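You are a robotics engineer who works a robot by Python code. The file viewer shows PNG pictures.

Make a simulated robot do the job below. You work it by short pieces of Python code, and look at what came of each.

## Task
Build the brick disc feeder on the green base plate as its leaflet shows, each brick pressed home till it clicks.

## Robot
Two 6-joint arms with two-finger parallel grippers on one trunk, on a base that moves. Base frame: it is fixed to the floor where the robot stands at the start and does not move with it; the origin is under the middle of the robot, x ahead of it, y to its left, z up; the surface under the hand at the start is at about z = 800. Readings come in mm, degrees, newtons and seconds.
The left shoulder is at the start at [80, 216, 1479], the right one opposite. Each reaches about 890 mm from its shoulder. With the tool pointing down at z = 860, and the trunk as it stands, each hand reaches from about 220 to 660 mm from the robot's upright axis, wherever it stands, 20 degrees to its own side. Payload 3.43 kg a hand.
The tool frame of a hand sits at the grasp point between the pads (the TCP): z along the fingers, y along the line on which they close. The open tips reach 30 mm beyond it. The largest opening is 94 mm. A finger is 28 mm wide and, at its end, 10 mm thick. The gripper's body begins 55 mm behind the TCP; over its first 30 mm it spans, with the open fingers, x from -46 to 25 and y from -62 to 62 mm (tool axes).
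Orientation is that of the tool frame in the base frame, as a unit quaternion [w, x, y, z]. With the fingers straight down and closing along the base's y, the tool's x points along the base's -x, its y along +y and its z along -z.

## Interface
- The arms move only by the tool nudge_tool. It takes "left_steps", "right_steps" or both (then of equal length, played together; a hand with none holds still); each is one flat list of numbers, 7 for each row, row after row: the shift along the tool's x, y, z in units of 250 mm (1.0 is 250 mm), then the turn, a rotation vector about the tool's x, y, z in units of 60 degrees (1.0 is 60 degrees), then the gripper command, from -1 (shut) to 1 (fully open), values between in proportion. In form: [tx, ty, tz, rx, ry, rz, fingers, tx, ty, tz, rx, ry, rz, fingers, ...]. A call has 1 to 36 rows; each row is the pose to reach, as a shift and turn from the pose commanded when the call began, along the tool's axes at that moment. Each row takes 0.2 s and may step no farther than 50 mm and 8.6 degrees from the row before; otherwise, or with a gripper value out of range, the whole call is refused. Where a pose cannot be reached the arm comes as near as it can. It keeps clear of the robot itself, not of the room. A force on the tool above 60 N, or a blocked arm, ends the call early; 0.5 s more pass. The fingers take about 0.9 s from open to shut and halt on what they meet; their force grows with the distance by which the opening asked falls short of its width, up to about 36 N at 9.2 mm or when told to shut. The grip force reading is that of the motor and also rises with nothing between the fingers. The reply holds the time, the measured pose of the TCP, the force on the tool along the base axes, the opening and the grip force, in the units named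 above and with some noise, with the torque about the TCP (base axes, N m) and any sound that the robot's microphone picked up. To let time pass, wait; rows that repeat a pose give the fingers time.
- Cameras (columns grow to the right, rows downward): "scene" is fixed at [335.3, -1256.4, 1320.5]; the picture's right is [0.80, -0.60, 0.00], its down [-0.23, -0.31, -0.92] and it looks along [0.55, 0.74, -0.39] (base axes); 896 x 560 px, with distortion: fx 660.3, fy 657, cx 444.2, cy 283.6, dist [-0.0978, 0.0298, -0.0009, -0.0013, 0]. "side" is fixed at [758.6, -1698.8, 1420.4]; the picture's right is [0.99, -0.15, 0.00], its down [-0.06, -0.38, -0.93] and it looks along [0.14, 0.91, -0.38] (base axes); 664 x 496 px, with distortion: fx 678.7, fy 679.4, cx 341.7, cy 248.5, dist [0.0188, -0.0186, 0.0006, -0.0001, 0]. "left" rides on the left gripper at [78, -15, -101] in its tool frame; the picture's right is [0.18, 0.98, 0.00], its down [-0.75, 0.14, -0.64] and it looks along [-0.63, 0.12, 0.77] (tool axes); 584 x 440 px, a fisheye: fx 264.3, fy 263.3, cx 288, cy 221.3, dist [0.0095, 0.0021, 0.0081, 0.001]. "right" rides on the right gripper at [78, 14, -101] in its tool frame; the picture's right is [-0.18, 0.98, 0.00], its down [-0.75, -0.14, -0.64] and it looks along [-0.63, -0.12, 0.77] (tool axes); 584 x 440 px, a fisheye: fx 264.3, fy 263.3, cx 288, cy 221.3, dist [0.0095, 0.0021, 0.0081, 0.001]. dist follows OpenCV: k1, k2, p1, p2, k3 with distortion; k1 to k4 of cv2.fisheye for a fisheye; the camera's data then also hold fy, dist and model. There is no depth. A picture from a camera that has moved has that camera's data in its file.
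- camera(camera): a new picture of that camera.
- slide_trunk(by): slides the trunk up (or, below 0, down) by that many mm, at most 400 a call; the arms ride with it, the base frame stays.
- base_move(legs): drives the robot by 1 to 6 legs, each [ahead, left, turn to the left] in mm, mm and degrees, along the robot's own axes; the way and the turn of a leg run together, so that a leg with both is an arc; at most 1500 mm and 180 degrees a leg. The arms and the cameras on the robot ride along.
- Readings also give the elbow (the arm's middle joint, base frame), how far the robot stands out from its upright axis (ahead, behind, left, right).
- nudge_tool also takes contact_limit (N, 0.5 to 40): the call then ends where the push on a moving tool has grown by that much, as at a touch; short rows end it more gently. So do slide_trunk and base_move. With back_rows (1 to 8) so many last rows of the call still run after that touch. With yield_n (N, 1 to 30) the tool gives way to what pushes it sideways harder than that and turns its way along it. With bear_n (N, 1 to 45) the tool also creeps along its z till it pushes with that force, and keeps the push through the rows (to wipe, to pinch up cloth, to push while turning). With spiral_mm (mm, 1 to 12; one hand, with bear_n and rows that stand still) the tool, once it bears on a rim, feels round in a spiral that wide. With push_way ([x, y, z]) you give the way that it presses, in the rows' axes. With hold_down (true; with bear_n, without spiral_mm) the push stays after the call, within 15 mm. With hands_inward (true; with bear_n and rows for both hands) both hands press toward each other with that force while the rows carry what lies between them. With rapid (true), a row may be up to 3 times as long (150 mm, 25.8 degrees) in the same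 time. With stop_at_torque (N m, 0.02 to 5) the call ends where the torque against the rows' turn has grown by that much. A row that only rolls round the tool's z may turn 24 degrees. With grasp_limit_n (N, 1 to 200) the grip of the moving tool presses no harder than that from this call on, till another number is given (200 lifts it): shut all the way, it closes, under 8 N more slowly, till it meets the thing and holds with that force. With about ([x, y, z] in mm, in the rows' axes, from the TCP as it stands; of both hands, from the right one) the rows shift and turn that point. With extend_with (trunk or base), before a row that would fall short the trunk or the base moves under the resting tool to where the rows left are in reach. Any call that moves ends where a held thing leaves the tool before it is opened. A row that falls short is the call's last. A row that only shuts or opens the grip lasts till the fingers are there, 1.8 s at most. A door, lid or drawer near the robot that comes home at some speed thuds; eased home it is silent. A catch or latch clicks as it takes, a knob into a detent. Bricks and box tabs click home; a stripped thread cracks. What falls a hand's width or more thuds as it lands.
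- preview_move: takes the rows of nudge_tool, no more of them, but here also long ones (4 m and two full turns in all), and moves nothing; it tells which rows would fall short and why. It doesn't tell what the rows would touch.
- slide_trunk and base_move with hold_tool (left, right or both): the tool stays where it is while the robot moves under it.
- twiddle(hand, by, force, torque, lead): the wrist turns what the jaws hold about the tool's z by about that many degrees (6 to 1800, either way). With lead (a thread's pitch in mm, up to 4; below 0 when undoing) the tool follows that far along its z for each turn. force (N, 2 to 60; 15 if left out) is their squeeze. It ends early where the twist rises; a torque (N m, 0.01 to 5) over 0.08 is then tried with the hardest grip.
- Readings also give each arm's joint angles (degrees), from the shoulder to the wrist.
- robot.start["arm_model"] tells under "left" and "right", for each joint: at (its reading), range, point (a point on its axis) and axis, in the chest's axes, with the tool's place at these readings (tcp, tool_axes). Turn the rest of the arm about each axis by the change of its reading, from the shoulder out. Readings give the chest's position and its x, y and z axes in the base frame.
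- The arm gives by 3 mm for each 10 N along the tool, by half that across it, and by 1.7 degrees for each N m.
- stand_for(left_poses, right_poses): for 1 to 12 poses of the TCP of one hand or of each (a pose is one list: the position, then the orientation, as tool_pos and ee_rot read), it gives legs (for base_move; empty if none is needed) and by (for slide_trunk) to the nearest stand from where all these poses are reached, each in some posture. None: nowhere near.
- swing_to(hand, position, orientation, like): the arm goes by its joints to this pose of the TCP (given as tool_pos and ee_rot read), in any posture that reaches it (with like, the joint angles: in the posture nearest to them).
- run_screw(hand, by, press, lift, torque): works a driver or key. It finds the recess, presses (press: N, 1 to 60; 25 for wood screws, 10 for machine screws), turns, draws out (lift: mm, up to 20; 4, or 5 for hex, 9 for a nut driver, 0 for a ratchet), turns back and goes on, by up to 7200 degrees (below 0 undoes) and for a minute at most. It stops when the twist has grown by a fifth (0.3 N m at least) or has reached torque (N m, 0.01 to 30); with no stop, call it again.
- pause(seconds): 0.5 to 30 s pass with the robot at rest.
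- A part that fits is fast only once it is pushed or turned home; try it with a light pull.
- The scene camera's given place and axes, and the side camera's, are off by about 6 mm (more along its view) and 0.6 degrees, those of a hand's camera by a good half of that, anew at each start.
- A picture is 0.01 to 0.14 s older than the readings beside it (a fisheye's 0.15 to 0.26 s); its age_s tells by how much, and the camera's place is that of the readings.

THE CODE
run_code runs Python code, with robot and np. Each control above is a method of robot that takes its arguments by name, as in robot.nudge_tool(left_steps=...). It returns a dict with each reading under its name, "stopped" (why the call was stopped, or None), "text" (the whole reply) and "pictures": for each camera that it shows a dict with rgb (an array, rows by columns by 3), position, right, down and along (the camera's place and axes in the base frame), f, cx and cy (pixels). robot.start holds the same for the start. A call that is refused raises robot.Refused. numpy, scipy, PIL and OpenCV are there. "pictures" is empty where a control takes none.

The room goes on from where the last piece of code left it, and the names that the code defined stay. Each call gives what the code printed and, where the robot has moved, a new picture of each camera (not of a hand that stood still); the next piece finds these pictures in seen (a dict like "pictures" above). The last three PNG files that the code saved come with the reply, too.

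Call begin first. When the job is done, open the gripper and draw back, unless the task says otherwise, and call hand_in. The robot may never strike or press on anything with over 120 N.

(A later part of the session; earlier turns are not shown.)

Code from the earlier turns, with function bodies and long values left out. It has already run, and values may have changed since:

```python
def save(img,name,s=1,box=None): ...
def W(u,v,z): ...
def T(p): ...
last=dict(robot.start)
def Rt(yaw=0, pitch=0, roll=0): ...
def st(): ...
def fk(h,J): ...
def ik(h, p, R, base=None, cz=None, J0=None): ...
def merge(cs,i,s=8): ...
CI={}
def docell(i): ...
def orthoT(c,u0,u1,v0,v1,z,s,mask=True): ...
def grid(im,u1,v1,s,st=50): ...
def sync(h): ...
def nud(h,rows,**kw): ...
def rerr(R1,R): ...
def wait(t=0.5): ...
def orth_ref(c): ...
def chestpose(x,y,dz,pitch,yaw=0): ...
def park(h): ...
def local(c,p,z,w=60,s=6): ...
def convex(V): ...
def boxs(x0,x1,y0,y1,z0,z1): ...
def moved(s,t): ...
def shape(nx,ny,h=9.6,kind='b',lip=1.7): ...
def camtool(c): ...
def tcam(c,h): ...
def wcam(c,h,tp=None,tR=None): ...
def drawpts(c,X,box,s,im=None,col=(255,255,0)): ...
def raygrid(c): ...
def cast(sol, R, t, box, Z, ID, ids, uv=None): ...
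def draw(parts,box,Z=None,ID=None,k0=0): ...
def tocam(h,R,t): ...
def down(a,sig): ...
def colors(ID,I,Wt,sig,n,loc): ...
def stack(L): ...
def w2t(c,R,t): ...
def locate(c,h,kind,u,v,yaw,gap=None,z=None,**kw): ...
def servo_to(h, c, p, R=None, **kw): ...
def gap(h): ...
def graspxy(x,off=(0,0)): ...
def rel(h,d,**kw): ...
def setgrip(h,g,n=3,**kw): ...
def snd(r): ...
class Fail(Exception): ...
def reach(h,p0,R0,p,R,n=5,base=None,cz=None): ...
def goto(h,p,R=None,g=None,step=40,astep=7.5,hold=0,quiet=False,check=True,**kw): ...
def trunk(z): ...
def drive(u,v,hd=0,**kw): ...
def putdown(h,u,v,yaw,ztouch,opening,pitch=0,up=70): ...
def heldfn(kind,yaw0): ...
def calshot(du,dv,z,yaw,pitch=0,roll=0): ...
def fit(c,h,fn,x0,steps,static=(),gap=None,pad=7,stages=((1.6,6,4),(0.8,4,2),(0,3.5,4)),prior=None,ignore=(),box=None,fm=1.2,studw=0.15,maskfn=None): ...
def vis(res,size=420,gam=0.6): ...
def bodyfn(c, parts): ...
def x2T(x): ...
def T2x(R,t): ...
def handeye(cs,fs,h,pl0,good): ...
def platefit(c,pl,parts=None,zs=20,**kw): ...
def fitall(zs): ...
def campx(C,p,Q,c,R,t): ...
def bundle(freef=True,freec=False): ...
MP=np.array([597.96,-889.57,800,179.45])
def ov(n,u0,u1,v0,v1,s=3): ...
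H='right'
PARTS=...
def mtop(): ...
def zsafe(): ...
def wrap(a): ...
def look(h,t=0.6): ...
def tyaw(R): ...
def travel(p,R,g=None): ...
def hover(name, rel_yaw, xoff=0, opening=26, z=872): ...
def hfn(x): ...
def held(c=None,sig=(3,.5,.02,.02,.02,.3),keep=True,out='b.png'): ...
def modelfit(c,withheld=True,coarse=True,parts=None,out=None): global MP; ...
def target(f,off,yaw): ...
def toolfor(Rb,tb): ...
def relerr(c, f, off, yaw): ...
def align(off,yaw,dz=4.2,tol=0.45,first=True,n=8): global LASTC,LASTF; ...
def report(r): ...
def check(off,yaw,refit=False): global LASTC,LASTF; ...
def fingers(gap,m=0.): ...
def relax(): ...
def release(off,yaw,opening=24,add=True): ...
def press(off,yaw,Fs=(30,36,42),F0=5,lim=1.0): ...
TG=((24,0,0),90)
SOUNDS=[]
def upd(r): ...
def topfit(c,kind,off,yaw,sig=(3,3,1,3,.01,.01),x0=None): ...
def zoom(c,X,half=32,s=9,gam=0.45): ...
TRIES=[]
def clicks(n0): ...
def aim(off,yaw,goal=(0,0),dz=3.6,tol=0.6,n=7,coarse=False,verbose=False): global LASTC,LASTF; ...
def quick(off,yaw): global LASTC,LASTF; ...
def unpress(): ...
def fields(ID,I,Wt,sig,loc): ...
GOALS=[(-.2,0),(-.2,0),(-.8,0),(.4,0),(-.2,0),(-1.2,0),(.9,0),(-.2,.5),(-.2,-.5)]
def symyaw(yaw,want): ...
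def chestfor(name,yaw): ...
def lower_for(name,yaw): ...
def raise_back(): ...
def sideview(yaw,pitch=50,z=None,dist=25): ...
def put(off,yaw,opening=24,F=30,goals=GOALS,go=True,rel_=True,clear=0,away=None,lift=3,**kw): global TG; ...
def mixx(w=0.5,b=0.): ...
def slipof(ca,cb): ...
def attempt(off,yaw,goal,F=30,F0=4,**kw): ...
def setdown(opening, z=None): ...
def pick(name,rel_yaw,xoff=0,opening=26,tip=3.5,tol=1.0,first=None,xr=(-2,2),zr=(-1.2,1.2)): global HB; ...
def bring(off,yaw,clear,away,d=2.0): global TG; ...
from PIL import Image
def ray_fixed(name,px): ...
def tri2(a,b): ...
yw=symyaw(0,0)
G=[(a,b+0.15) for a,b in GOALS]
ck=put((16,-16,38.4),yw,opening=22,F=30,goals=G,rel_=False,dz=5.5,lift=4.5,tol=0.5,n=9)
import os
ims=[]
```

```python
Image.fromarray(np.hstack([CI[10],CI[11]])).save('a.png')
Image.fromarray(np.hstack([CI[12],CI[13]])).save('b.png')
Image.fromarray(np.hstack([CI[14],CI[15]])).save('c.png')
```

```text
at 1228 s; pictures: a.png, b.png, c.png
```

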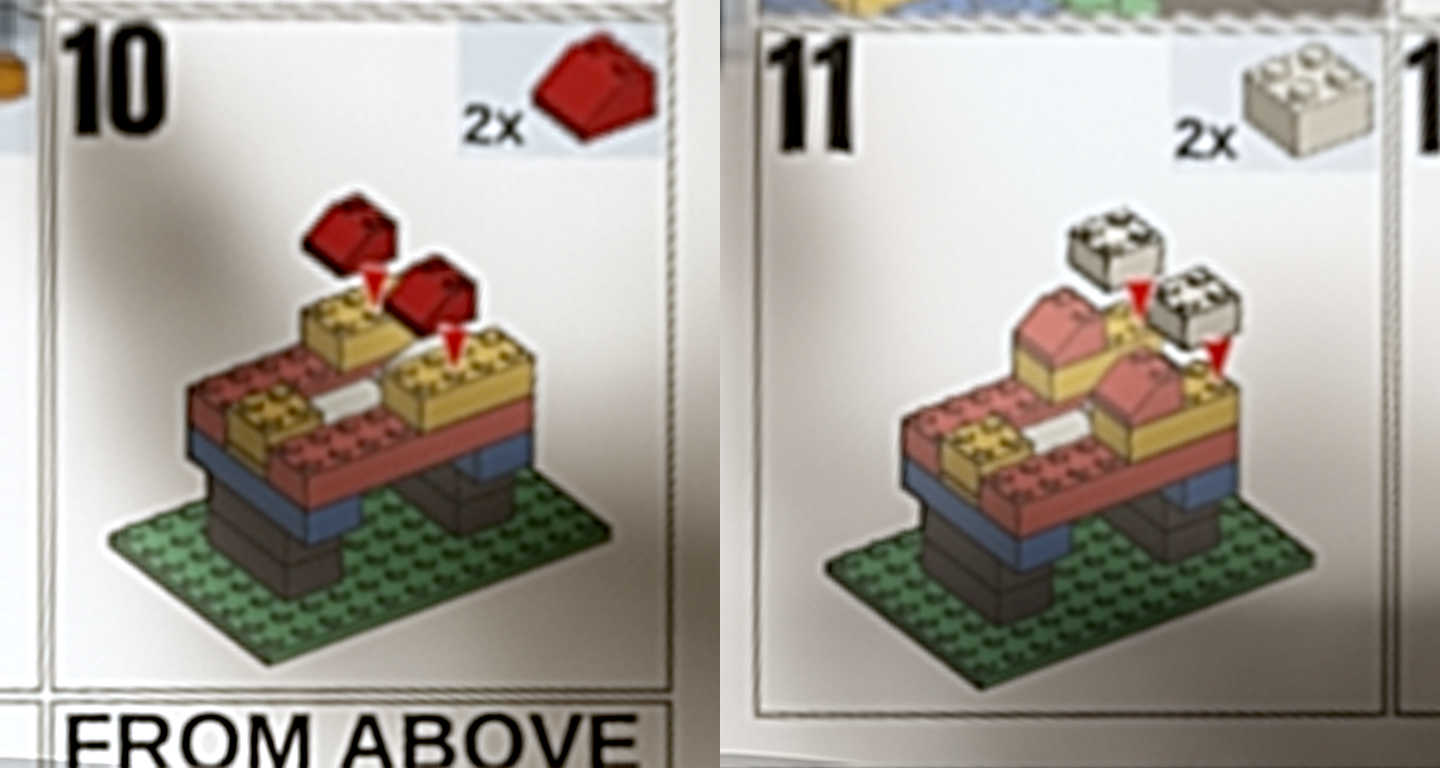

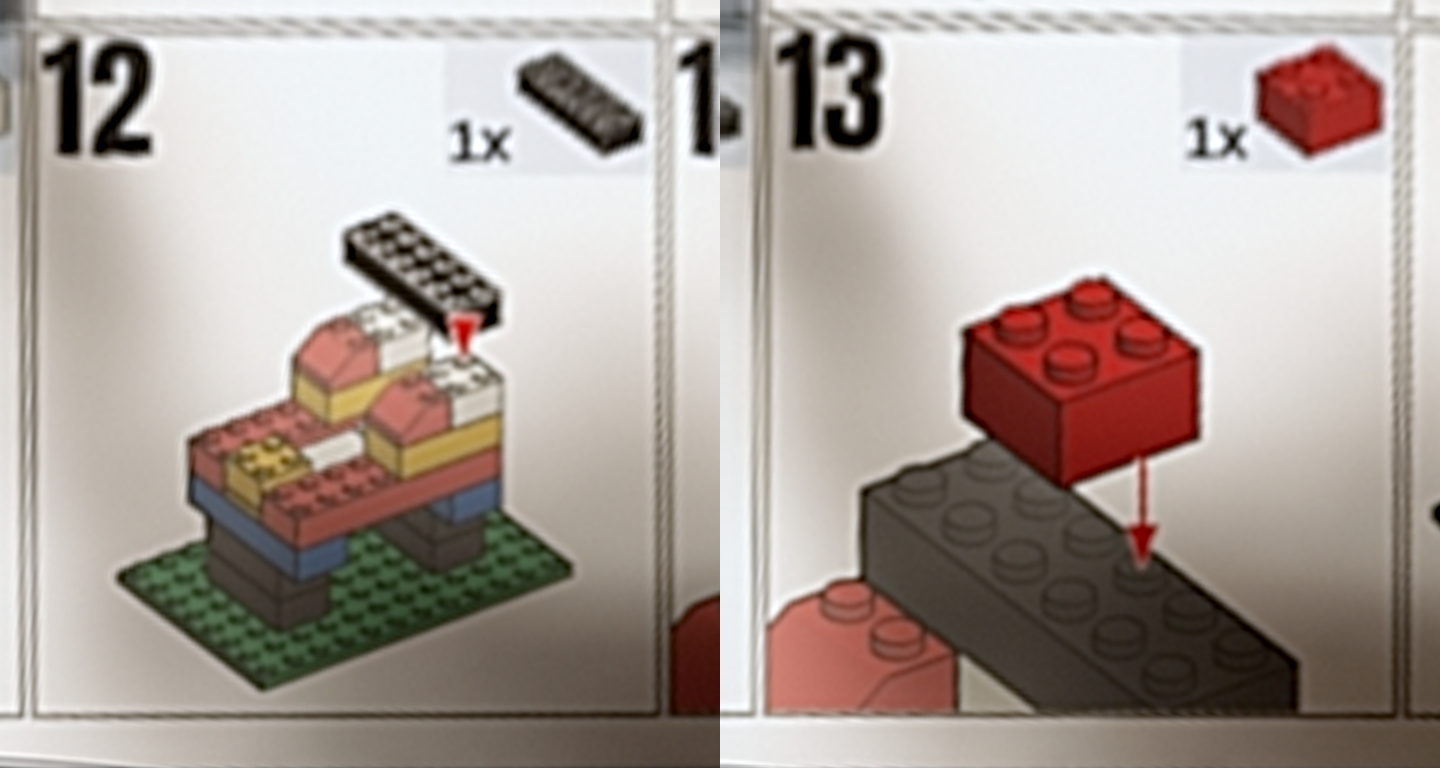

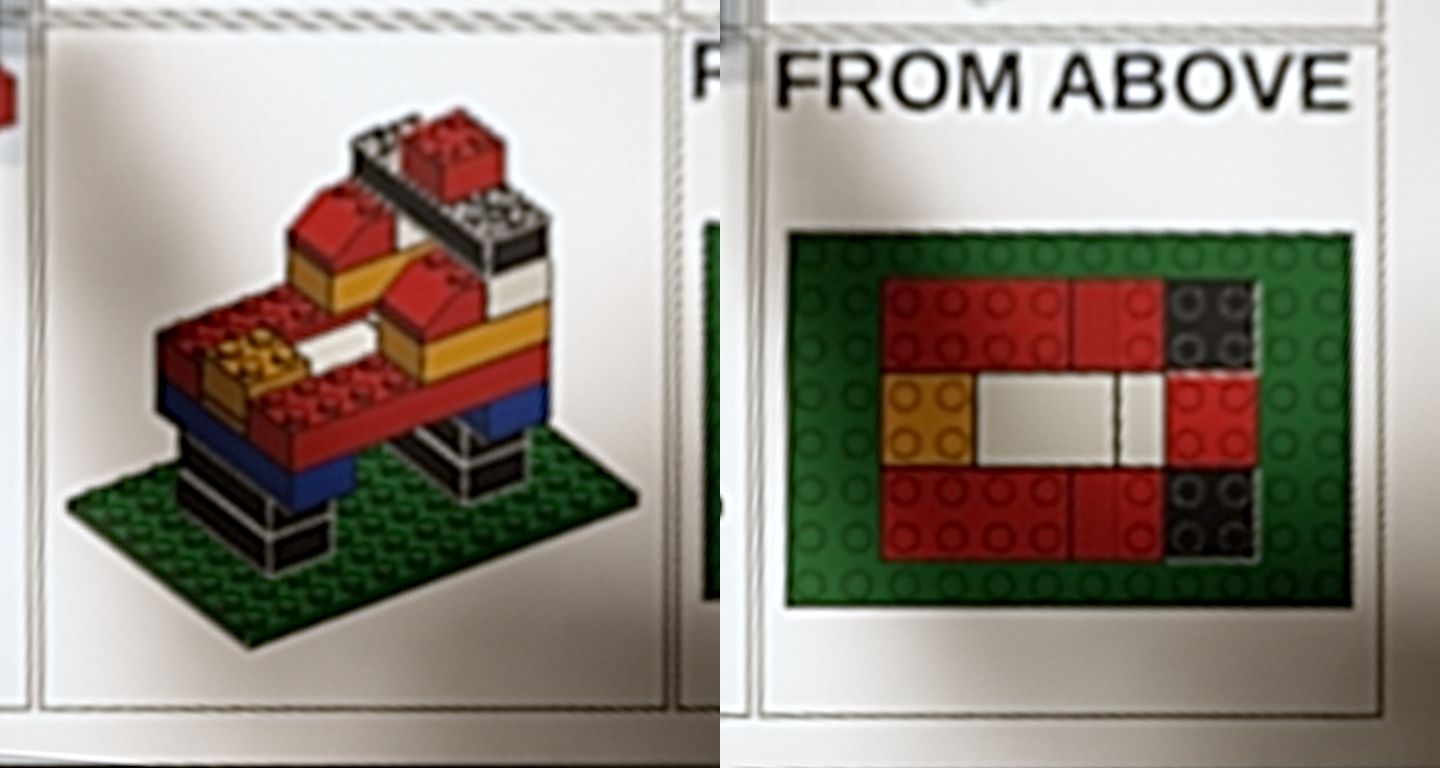

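```python
lower_for('rsA',-80)
first=hover('rsA',180,xoff=0,opening=26); save(vis(first[1],400),'a.png'); print(st())
```

```text
chest 1470
hover rsA [  769.4  -1003.89   101.98] moved [ 1.4  -2.89  1.98] rms 12.4 [143.  23.  18.]
base uv [ 187.17 -736.94] hd -0.6 chest z 1470.5 out [632.0, 402.0, 395.0, 364.0]
left [ 615.06 -400.16 1115.9 ] ypr [ 10.05 -44.64   0.13] gap 70.6 gf 0.1 F [0.3, -0.9, -0.5] J [26.8, -15.5, 0.0, 139.9, 11.1, -80.9, -13.2]
right [  766.34 -1002.63   871.1 ] ypr [-80.05  -0.26   0.02] gap 43.6 gf 0.0 F [1.1, 0.0, -0.3] J [4.6, 26.3, 0.0, 54.7, -0.2, -81.0, 74.7]
None
at 1234 s; pictures: scene, right, left, side, a.png
```

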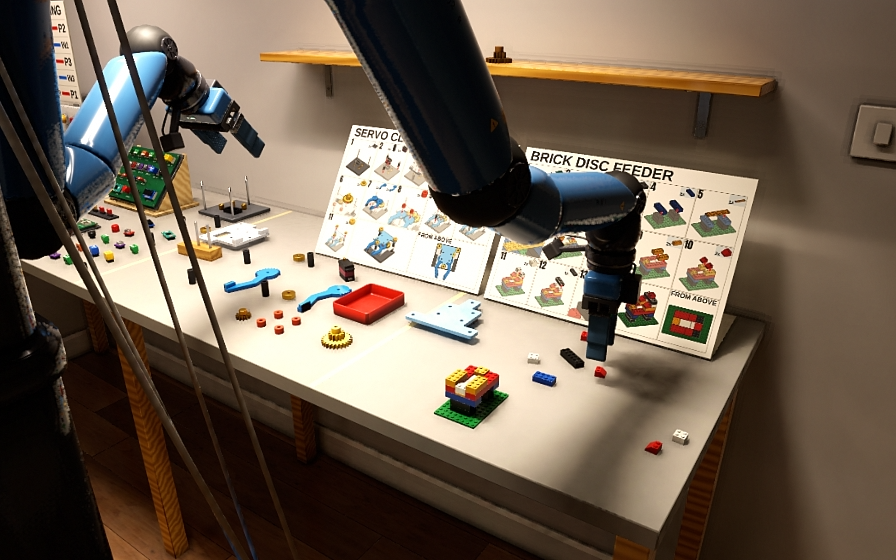

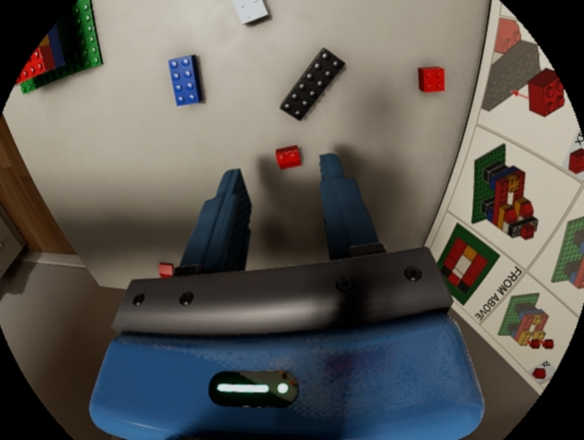

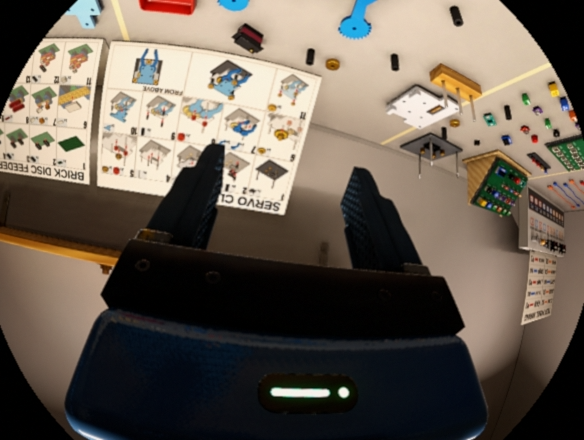

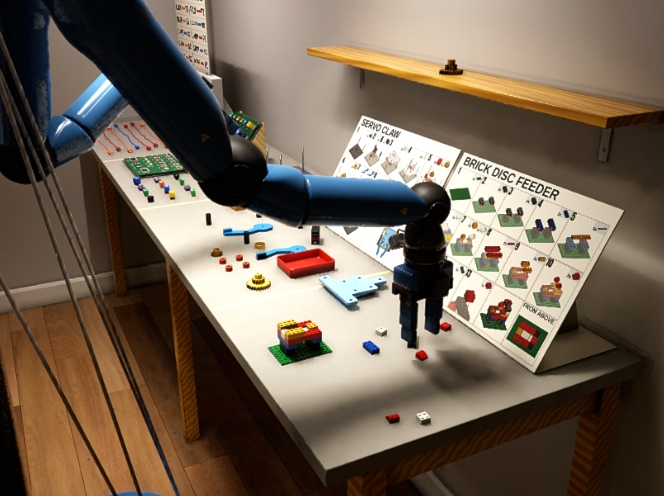

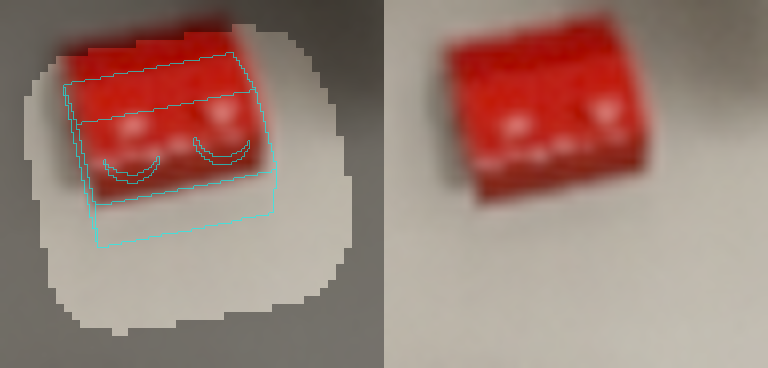

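```python
c=first[0]; V=[]
for dv in (-3,-6):
    f=locate(c,H,'s22',770.2,-1003.9+dv,102,c['gap'],fm=1.0); print(f['x'],f['rms'],f['rgb']); V.append(vis(f,300))
save(stack(V),'a.png')
```

```text
[  770.29 -1007.81   103.02] 8.8716459274292 [133.  13.   8.]
[  770.29 -1007.81   103.07] 8.81540298461914 [133.  13.   8.]
at 1234 s; pictures: a.png
```

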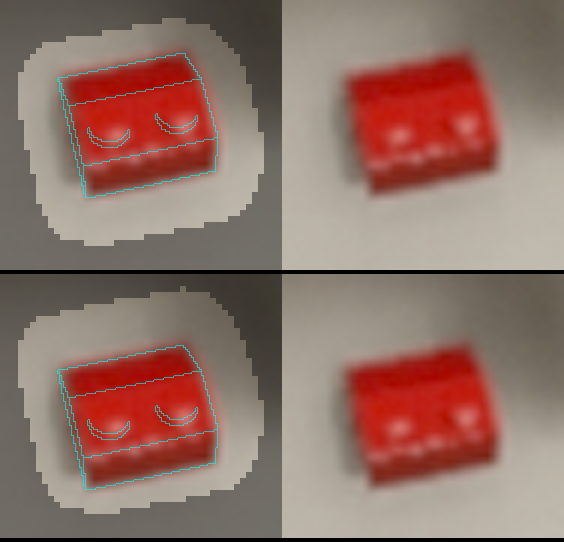

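```python
PARTS['rsA']=('s22',*f['x'])
g=pick('rsA',180,xoff=3,opening=26,tip=2.5,first=(c,f),xr=(-1.5,1.5),zr=(-0.8,0.8)); print(HB)
```

```text
aligned 1 [-0.57 -1.01 -0.16] rms 9.1
before closing [ 3.42 -1.49 32.11] dyaw -1.8 rms 7.1
gap 14.5 35.9 [0.2, -0.7, -0.1]
held [ 3.31 -0.18 32.11  0.   -0.   -0.08] sd [0.04 0.49 0.02] rms 8.8 gap 14.5
{'name': 'rsA', 'kind': 's22', 'ry': -180, 'x': array([ 3.31, -0.18, 32.11,  0.  , -0.  , -0.08]), 'pre': array([ 3.42, -1.49, 32.11])}
at 1241 s; pictures: scene, right, side, b.png
```

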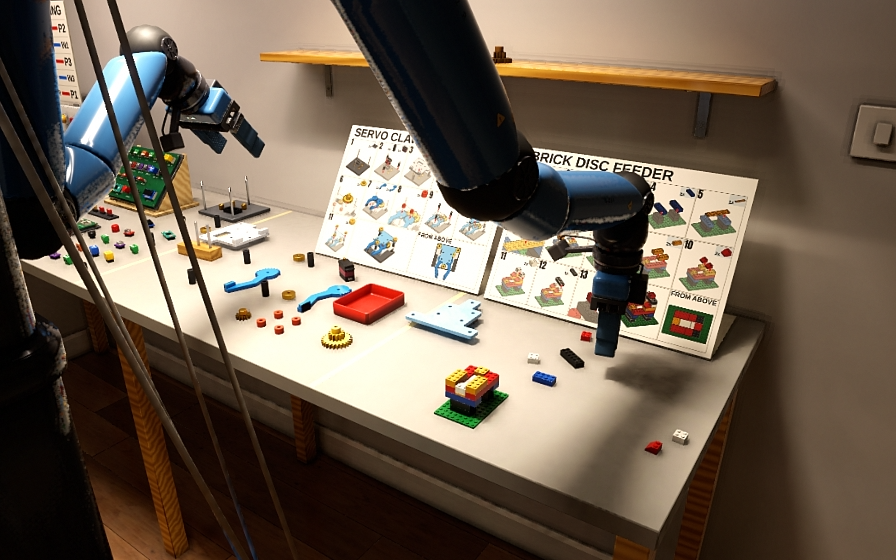

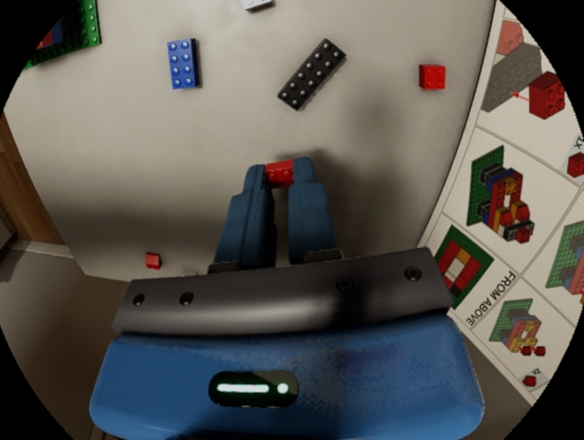

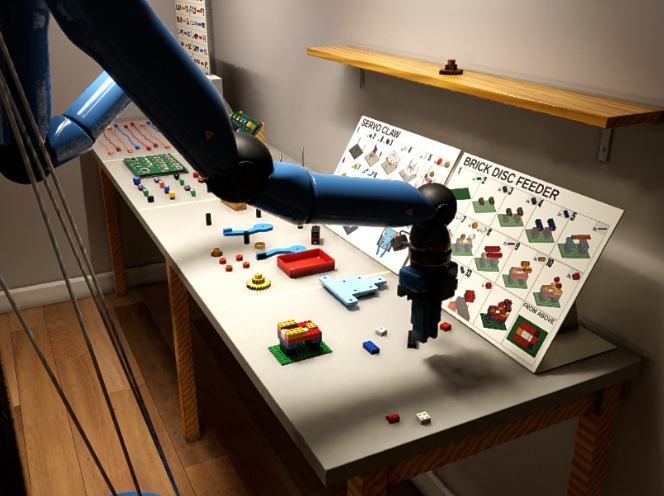

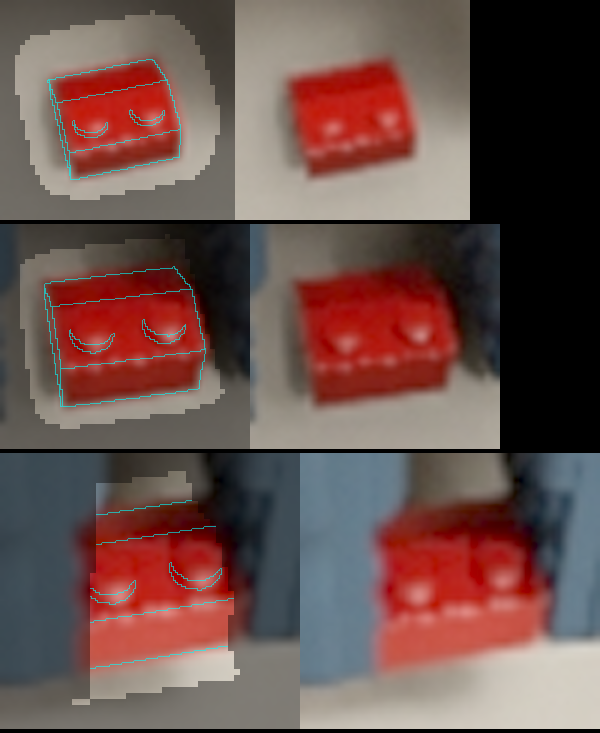

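```python
mixx(); raise_back()
ck=put((8,16,48),0,opening=23,F=19,rel_=False,tol=0.5,n=9); print(ck)
```

```text
tool yaw 0.8
try 4 hover [-0.45  0.25  5.   -0.38] touch [ 0.2  -0.22  0.78 -0.38] 3.3
   press 19 [ 0.06 -0.18  0.66 -0.38] [-1.69, -2.28, 17.63] slip 0.06
relaxed [-0.13, -0.17, 2.78]
try 1 hover [-0.33  0.27  4.13  0.05] touch [-0.62  0.28  1.1   0.05] 4.17
   press 19 [-0.67  0.33  1.02  0.06] [-1.67, -2.17, 20.34] slip 0.06
  depth in hand corrected -0.6
relaxed [0.29, 0.13, 0.43]
try 7 hover [-1.06 -0.23  4.62 -0.48] touch [-0.84 -0.21  1.39 -0.45] 3.3
   press 19 [-0.94 -0.14  1.44 -0.42] [-2.18, -2.98, 19.54] slip 0.09
  depth in hand corrected -0.31
relaxed [0.02, -0.01, 2.92]
try 3 hover [ 0.31  0.15  2.17 -0.03] touch [ 0.27  0.16  2.16 -0.03] 2.94
   press 19 [ 0.22  0.19  2.11 -0.01] [-1.56, -2.3, 20.09] slip -0.02
  depth in hand corrected 0.46
relaxed [-0.11, -0.32, 2.8]
try 0 hover [-0.36  0.17  2.86 -0.04] touch [-0.4   0.2   1.5  -0.06] 3.32
   press 19 [-0.45  0.17  1.39 -0.04] [-1.6, -2.49, 20.04] slip 0.08
  depth in hand corrected -0.2
relaxed [0.19, -0.17, 0.57]
try 4 hover [-1.42 -0.01  2.27  0.01] touch [-1.18 -0.01  1.71 -0.01] 3.27
   press 19 [-1.39 -0.01  1.42  0.04] [-2.2, -2.65, 17.34] slip 0.07
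relaxed [-0.25, -0.5, 3.41]
try 2 hover [ 0.97  0.    4.45 -0.09] touch [ 0.72  0.03  1.97 -0.09] 5.81
   press 19 [ 0.67  0.1   1.89 -0.1 ] [-1.2, -1.1, 17.01] slip 0.02
  depth in hand corrected 0.27
relaxed [0.23, 0.1, 0.62]
try 1 hover [-0.25  0.53  4.79 -0.09] touch [ 0.34  0.04  1.72 -0.11] 3.57
   press 19 [ 0.25  0.03  1.53 -0.12] [-1.54, -2.39, 17.77] slip 0.01
relaxed [0.07, -0.27, 0.77]
try 3 hover [-0.43 -0.51  4.98 -0.09] touch [-0.42 -0.49  1.86 -0.12] 3.57
   press 19 [-0.57 -0.45  1.58 -0.09] [-1.28, -1.73, 19.96] slip -0.01
  depth in hand corrected 0.16
relaxed [0.21, -0.79, 3.34]
0
at 1361 s; pictures: scene, right, side, a.png
```

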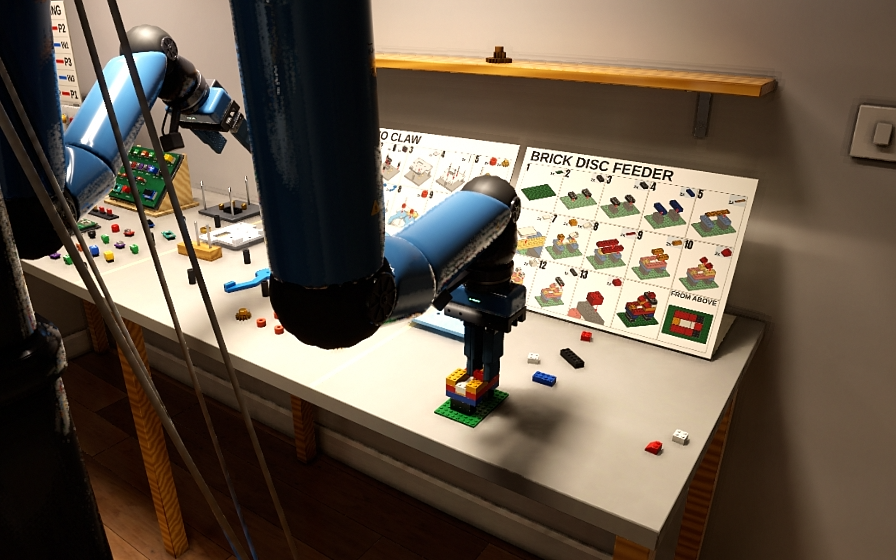

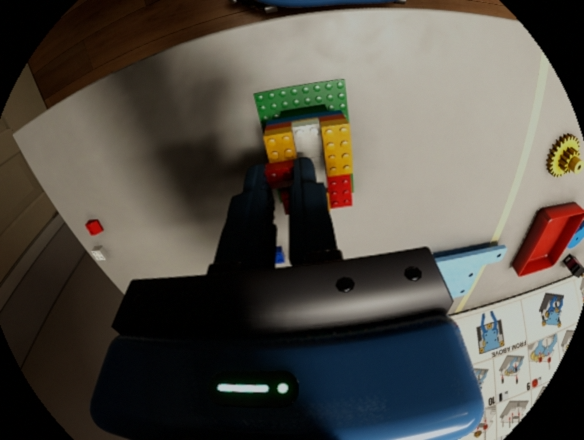

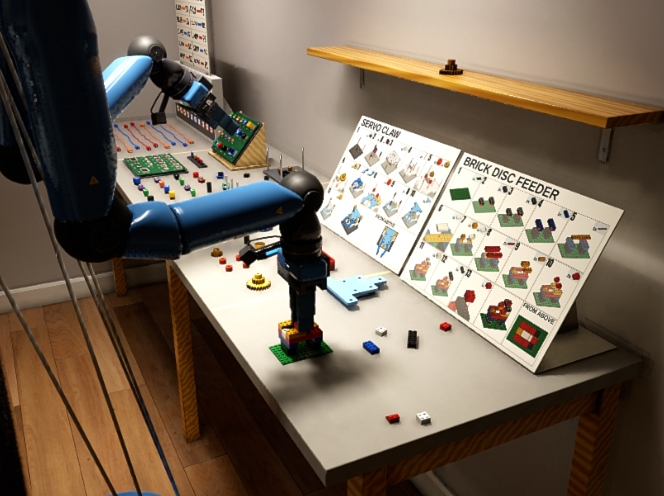

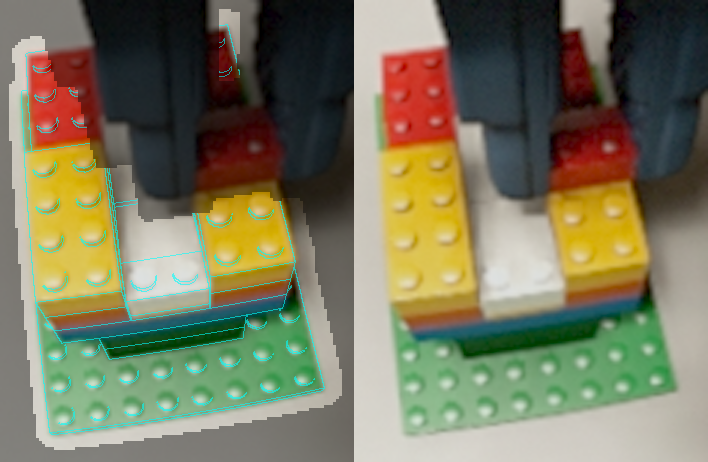

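```python
for t in TRIES: print(t[0],t[2],t[3],t[4])
print(HB, MP)
c=look(H); f=modelfit(c); print(f['x'],f['sd'],relerr(c,f,*TG))
g=held(c,keep=False,out='b.png')
```

```text
blackB [-0.25 -0.08  1.44 -0.28] [-0.25  0.01  0.01 -0.3 ] 1
blackA [ 0.42  0.26  1.8  -0.02] [ 0.44  0.36  1.5  -0.02] 0
blackA [-0.53 -0.12  1.2  -0.03] [-0.56 -0.07 -0.29  0.01] 1
blueA [ 0.26  0.75  2.16 -0.34] [ 0.29  0.56  2.04 -0.45] 0
blueA [-0.3   0.15  1.24 -0.16] [-0.42  0.08 -0.34 -0.13] 1
blueB [ 0.32 -0.28  1.53 -0.02] [ 0.33 -0.23  0.18  0.03] 1
yplate [-0.6   0.17  1.35  0.12] [-0.73  0.23 -0.34  0.12] 0
yplate [-0.05 -0.07  0.07  0.1 ] [-0.23 -0.02 -2.28  0.11] 1
tile [-0.05  0.02  0.96  0.18] [ 0.03  0.02 -0.16  0.13] 1
y22 [-0.09  0.07  1.02 -0.04] [-0.1   0.11 -0.33 -0.03] 1
wslope [-0.32 -0.06  2.04 -0.26] [-0.32 -0.02  1.63 -0.29] 0
wslope [-0.44 -0.03  1.84 -0.25] [-0.48 -0.09  1.13 -0.21] 0
wslope [-0.47 -0.03  1.83 -0.18] [-0.37  0.05  1.89 -0.24] 0
wslope [-0.47 -0.02  1.58 -0.15] [-0.51 -0.03  1.57 -0.17] 1
redA [-0.42 -0.01  0.65 -0.17] [-0.03  0.03 -0.4  -0.16] 1
redB [-0.15  0.42  1.24  0.43] [-0.02  0.52 -0.1   0.39] 0
redB [ 0.14 -0.07  1.41  0.11] [ 0.19 -0.04  0.06  0.12] 1
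y24A [ 0.17 -0.58  1.63  0.19] [-0.29 -0.16 -0.38 -0.  ] 1
y24B [ 0.3  -0.21  1.56 -0.33] [ 0.27 -0.09  1.52 -0.3 ] 0
y24B [-0.34 -0.02  1.12  0.11] [-0.39  0.12 -0.39  0.03] 1
rsA [ 0.2  -0.22  0.78 -0.38] [ 0.06 -0.18  0.66 -0.38] 0
rsA [-0.62  0.28  1.1   0.05] [-0.67  0.33  1.02  0.06] 0
rsA [-0.84 -0.21  1.39 -0.45] [-0.94 -0.14  1.44 -0.42] 0
rsA [ 0.27  0.16  2.16 -0.03] [ 0.22  0.19  2.11 -0.01] 0
rsA [-0.4   0.2   1.5  -0.06] [-0.45  0.17  1.39 -0.04] 0
rsA [-1.18 -0.01  1.71 -0.01] [-1.39 -0.01  1.42  0.04] 0
rsA [ 0.72  0.03  1.97 -0.09] [ 0.67  0.1   1.89 -0.1 ] 0
rsA [ 0.34  0.04  1.72 -0.11] [ 0.25  0.03  1.53 -0.12] 0
rsA [-0.42 -0.49  1.86 -0.12] [-0.57 -0.45  1.58 -0.09] 0
{'name': 'rsA', 'kind': 's22', 'ry': -180, 'x': array([ 3.5 , -0.12, 31.87,  0.  , -0.  , -0.15]), 'pre': array([ 3.42, -1.49, 32.11])} [ 593.95 -889.08  799.85  180.94]
[ 593.63 -888.85  800.3   180.92    0.02    0.02] [0.03 0.02 0.07 0.03 0.01 0.01] [-0.41 -1.35  3.46 -0.07]
held [ 3.48 -0.12 31.87  0.   -0.   -0.16] sd [0.08 0.5  0.02] rms 5.8 gap 14.5
at 1362 s; pictures: scene, side, b.png
```

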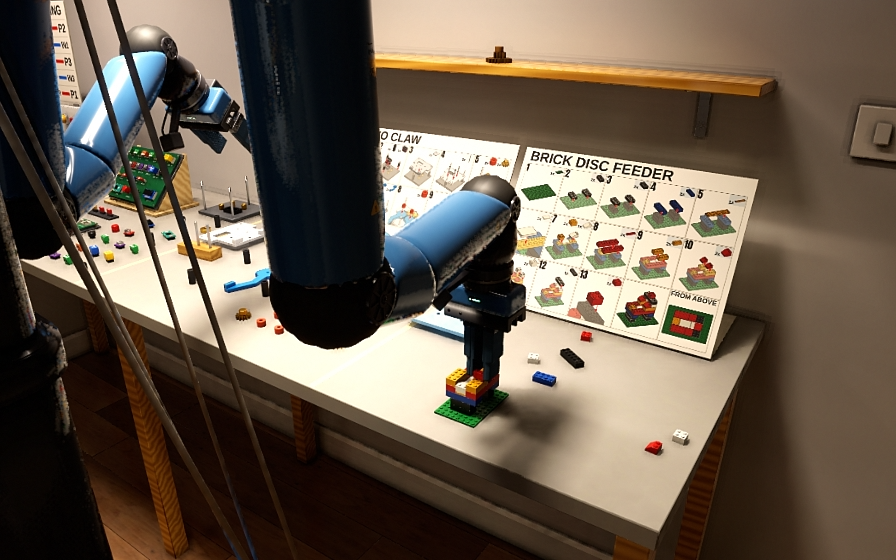

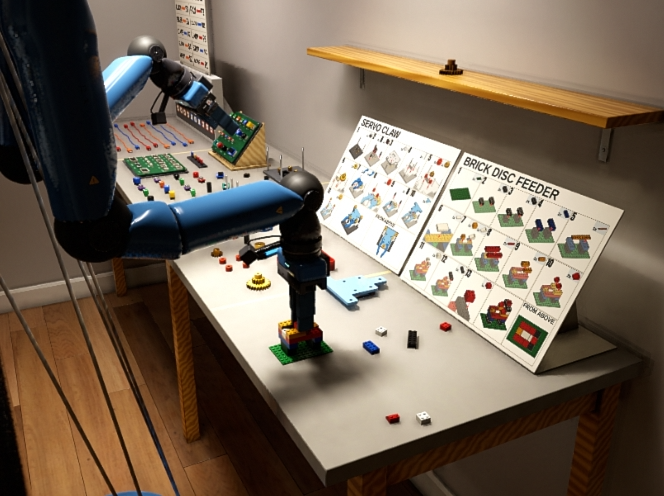

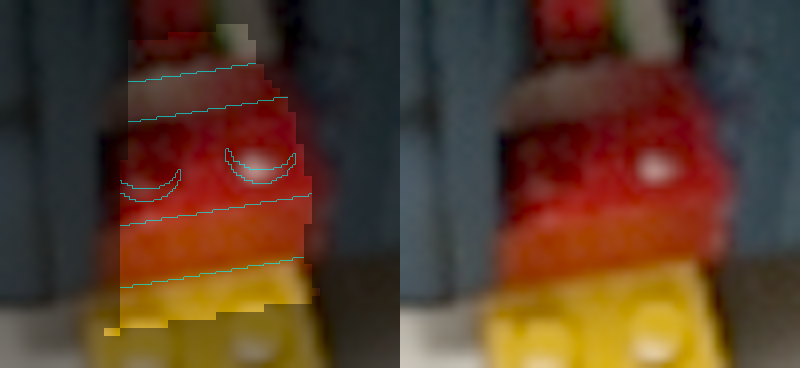

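```python
HB['x'][0]=3.4; HB['x'][2]=32.05
def try2(goal,Fs=(19,24,28),**kw):
    off,yaw=TG; n0=len(SOUNDS); e0,it=aim(off,yaw,np.array(goal),**kw)
    nud(H,[[0,0,0,0,0,0,-1]]*9,bear_n=4); e1=quick(off,yaw); c1=LASTC; print('hover',e0,'touch',e1,last[H+'_mean force'],'z',last[H+'_tool_pos'][2],LASTF['x'][2])
    for FF in Fs:
        nud(H,[[0,0,0,0,0,0,-1]]*12,bear_n=FF); e2=quick(off,yaw); sl=slipof(c1,LASTC)
        print('   press',FF,e2,last[H+'_mean force'],'slip',sl,'z',last[H+'_tool_pos'][2],LASTF['x'][2],last[H+'_wrist_torque'])
        if clicks(n0) or sl>1.2: break
    TRIES.append((HB['name'],e0,e1,e2,clicks(n0))); return clicks(n0)
print(try2((-0.2,0),tol=0.4,n=10)); save(vis(LASTF,560,.55),'a.png')
```

```text
hover [-0.22 -0.34  2.37 -0.1 ] touch [-0.06 -0.44  1.47 -0.15] [-0.8, -0.29, 5.83] z 884.3 799.6920138713991
   press 19 [-0.12 -0.47  1.34 -0.13] [-0.63, -1.27, 17.09] slip -0.04 z 884.2 799.743021123878 [-0.03, 0.14, 0.02]
   press 24 [-0.15 -0.45  1.31 -0.15] [-1.59, -1.67, 24.28] slip 0.04 z 884.2 799.8289377053816 [-0.05, 0.18, 0.02]
   press 28 [-0.19 -0.44  1.26 -0.14] [-1.79, -2.14, 29.05] slip 0.05 z 884.2 799.877645825127 [-0.04, 0.21, 0.0]
0
at 1381 s; pictures: scene, side, a.png
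```

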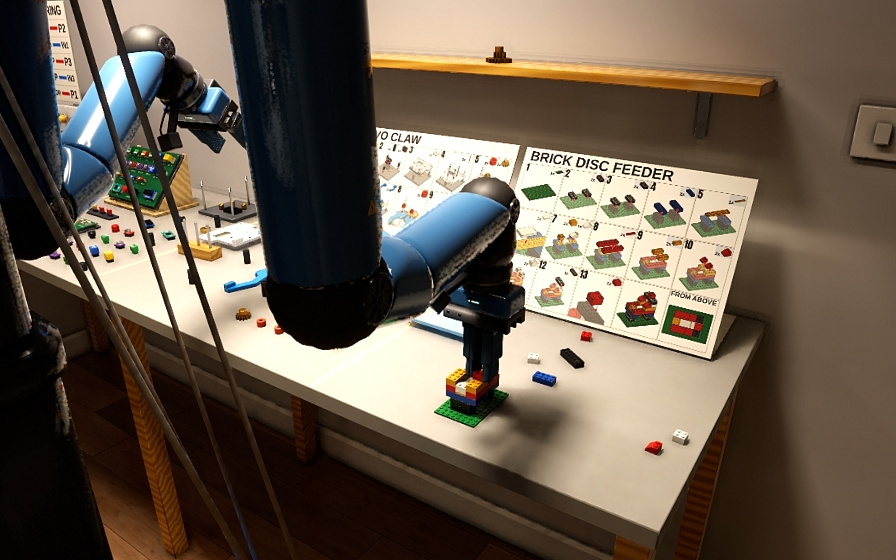

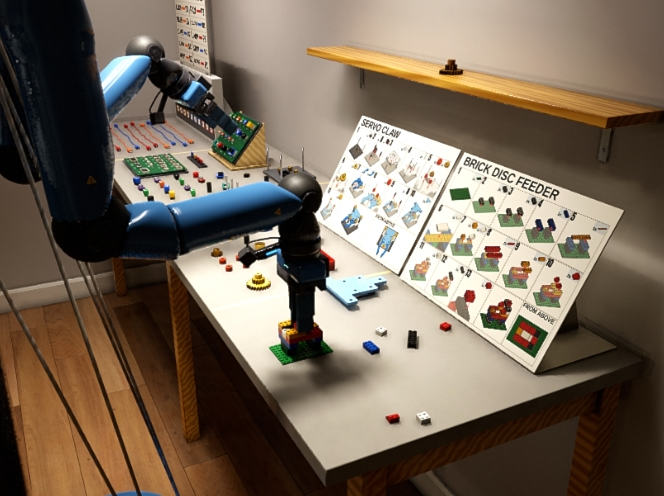

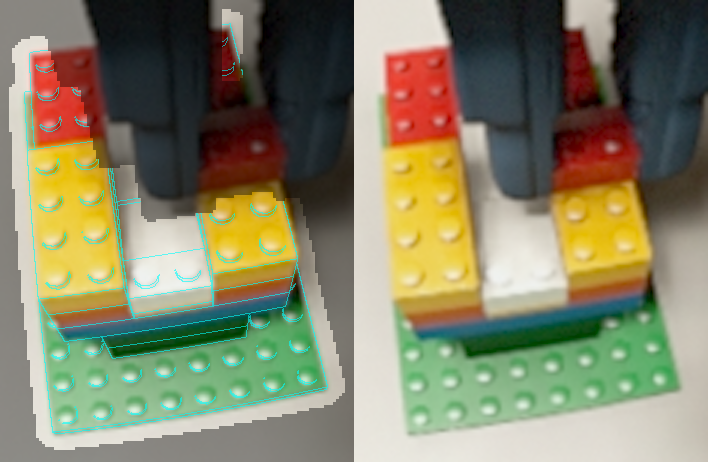

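```python
relax()
cs=[look(H) for _ in range(5)]
c=dict(cs[0]); c['rgb']=np.mean([k['rgb'] for k in cs],0).astype(np.uint8)
f=modelfit(c,coarse=False); print('all',f['x'],relerr(c,f,*TG))
(s,Rh,th),=hfn(HB['x']); V=s['body']['V']; lo,hi=V.min(0)-1.0,V.max(0)+1.0
ign=[(boxs(lo[0],hi[0],lo[1],hi[1],lo[2]+.5,hi[2]),Rh,th)]
X=c['tp']+c['tR']@th
save(zoom(c,X,half=36,s=12,gam=0.5),'a.png')
g=fit(c,H,hfn,HB['x'],[.25,.25,.3,1,1,1],gap=c['gap']+1.2,fm=0.3,pad=5,stages=((0.8,4,2),(0,3,4)),prior=(HB['x'],(3,.5,.02,5,5,.3))); print(g['x'],g['sd'],g['rms']); save(vis(g,420,.5),'b.png')
print(st())
```

```text
relaxed [-0.34, -0.18, 0.4]
all [ 593.7  -888.4   800.11  181.1     0.01    0.02] [ 0.52 -1.    1.43 -0.13]
[ 3.78 -0.19 32.05  1.54 -3.51 -0.2 ] [0.11 0.42 0.02 1.41 1.49 0.3 ] 8.822589874267578
base uv [ 187.17 -736.94] hd -0.6 chest z 1473.8 out [458.0, 402.0, 395.0, 364.0]
left [ 615.21 -399.37 1117.3 ] ypr [ 10.05 -44.64   0.13] gap 70.6 gf 0.0 F [0.7, -0.3, 0.1] J [26.9, -15.5, 0.0, 139.9, 11.1, -80.9, -13.3]
right [ 588.51 -905.27  884.9 ] ypr [ 0.81 -0.11 -0.02] gap 14.5 gf 35.9 F [-0.3, 0.3, 0.6] J [-9.3, -5.0, 0.0, 98.5, 0.0, -93.3, 7.7]
None
at 1389 s; pictures: scene, side, a.png, b.png
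```

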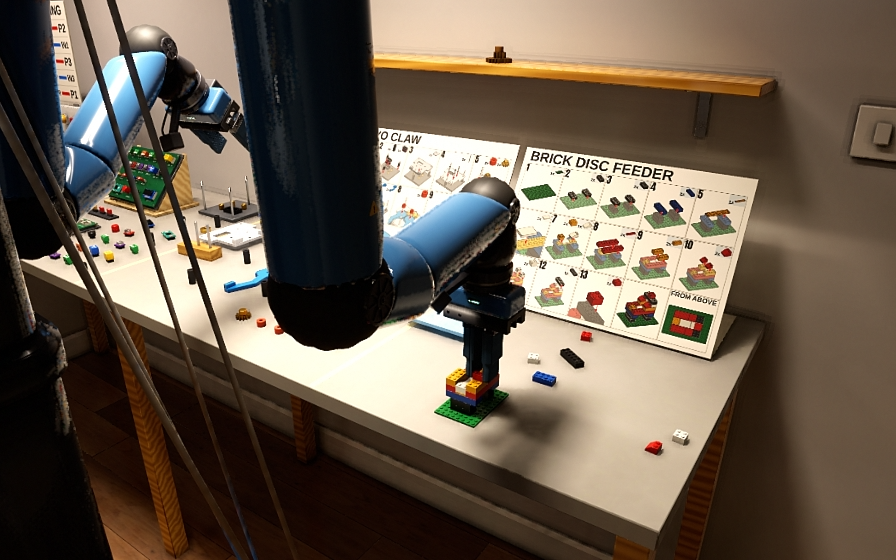

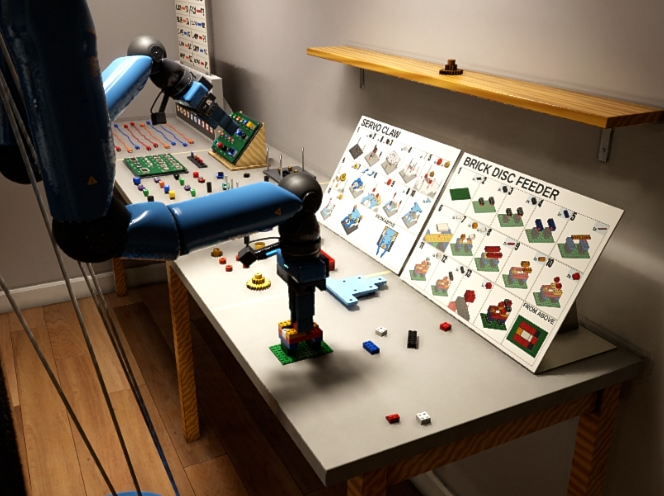

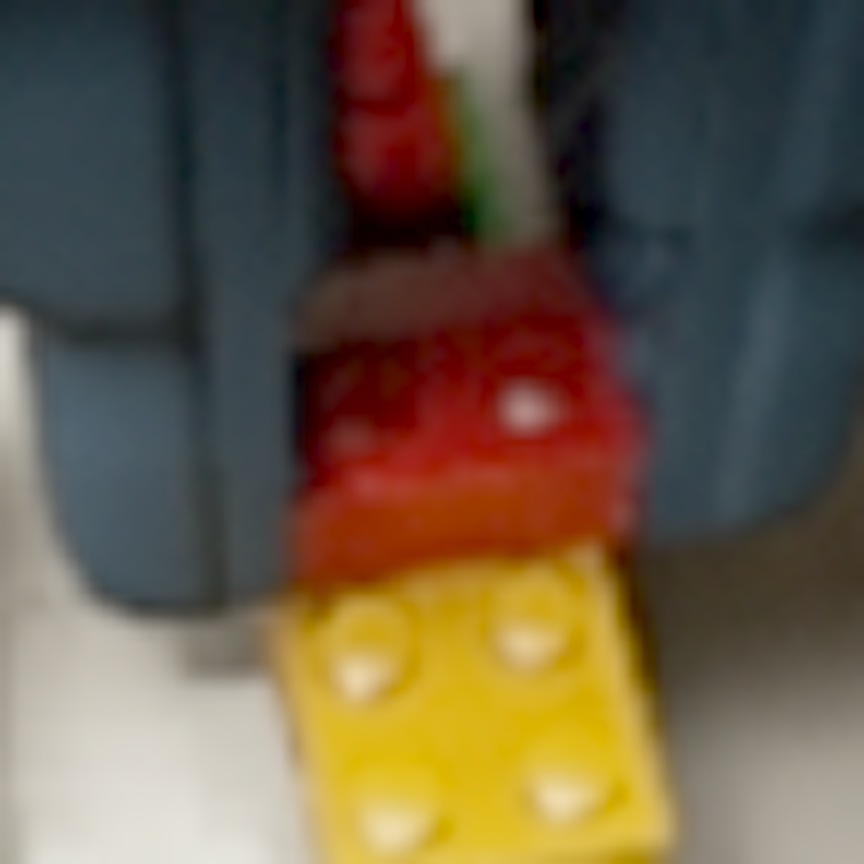

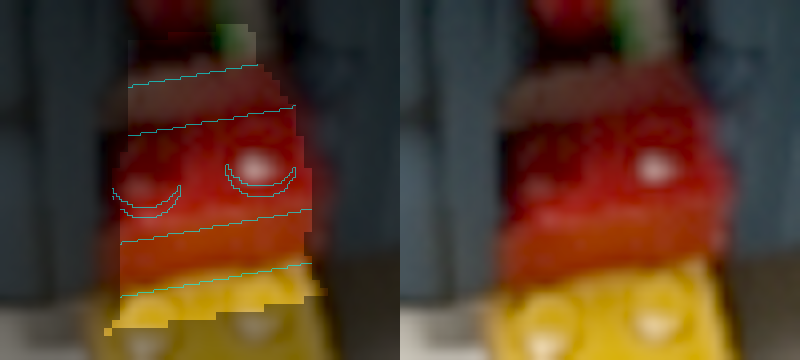

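```python
rel(H,(0,0,3),step=1.5)
for goal in [(-0.4,0.1),(-0.9,0.1),(0.1,0.15)]:
    ck=try2(goal,Fs=(22,27),tol=0.35,n=12)
    if ck or TRIES[-1][2][2]-TRIES[-1][3][2]>0.5: break
    relax(); rel(H,(0,0,3),step=1.5)
print(ck); save(vis(LASTF,560,.55),'a.png')
```

```text
hover [-0.3   0.12  3.22 -0.12] touch [-0.75  0.02  0.98 -0.25] [-0.68, -0.66, 6.03] z 885.0 800.3132583457401
   >> 1402.4 heard: click
   press 22 [-0.75  0.01 -0.36 -0.24] [-2.05, -2.9, 20.47] slip 0.08 z 883.0 800.2554120580418 [-0.12, 0.17, 0.0]
1
at 1403 s; pictures: scene, side, a.png
```

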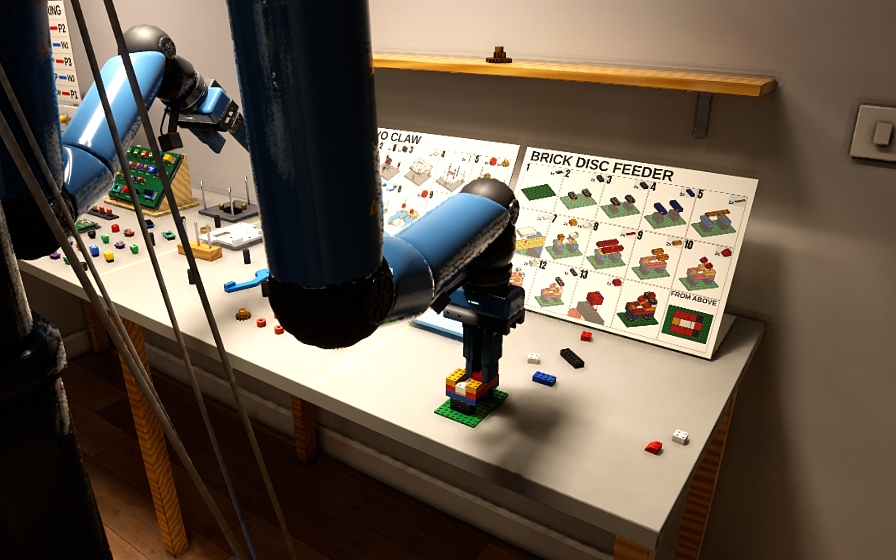

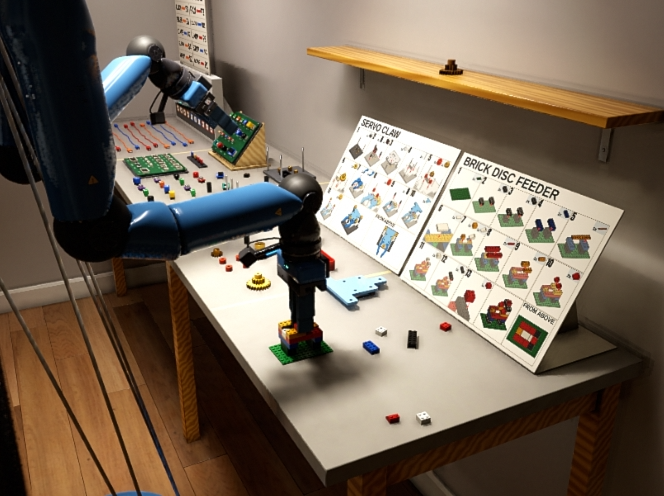

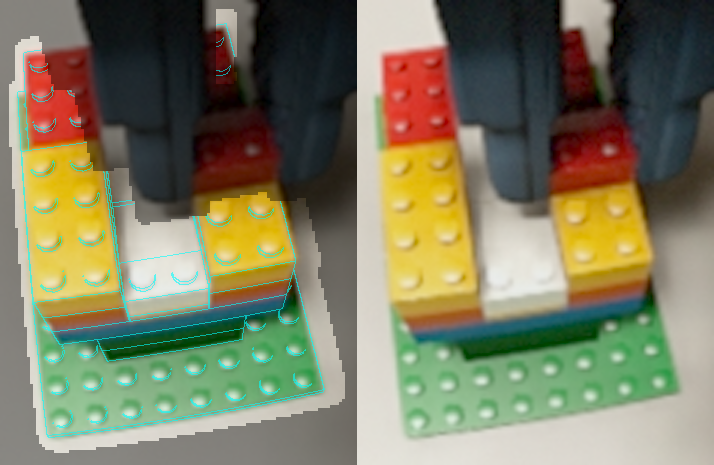

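```python
c,f=release(*TG,opening=23)
print(chestfor('rsB',90), chestfor('rsB',-270))
for yw in (90,):
    print(ik(H,W(634,-1135,826),Rt(yw),None,1488,J0=[0,30,0,60,0,-90,0]))
```

```text
relaxed [-0.18, 0.08, 0.56]
model [ 593.52 -888.77  799.88  181.14    0.01    0.01] rms 9.9
1490 1490
(array([  25.35,   11.54,    0.  ,   65.07,   -0.  ,  -76.61, -116.21]), 0.0, array([  364.51, -1002.32,  1140.53]))
at 1409 s; pictures: scene, right, side, c.png
```

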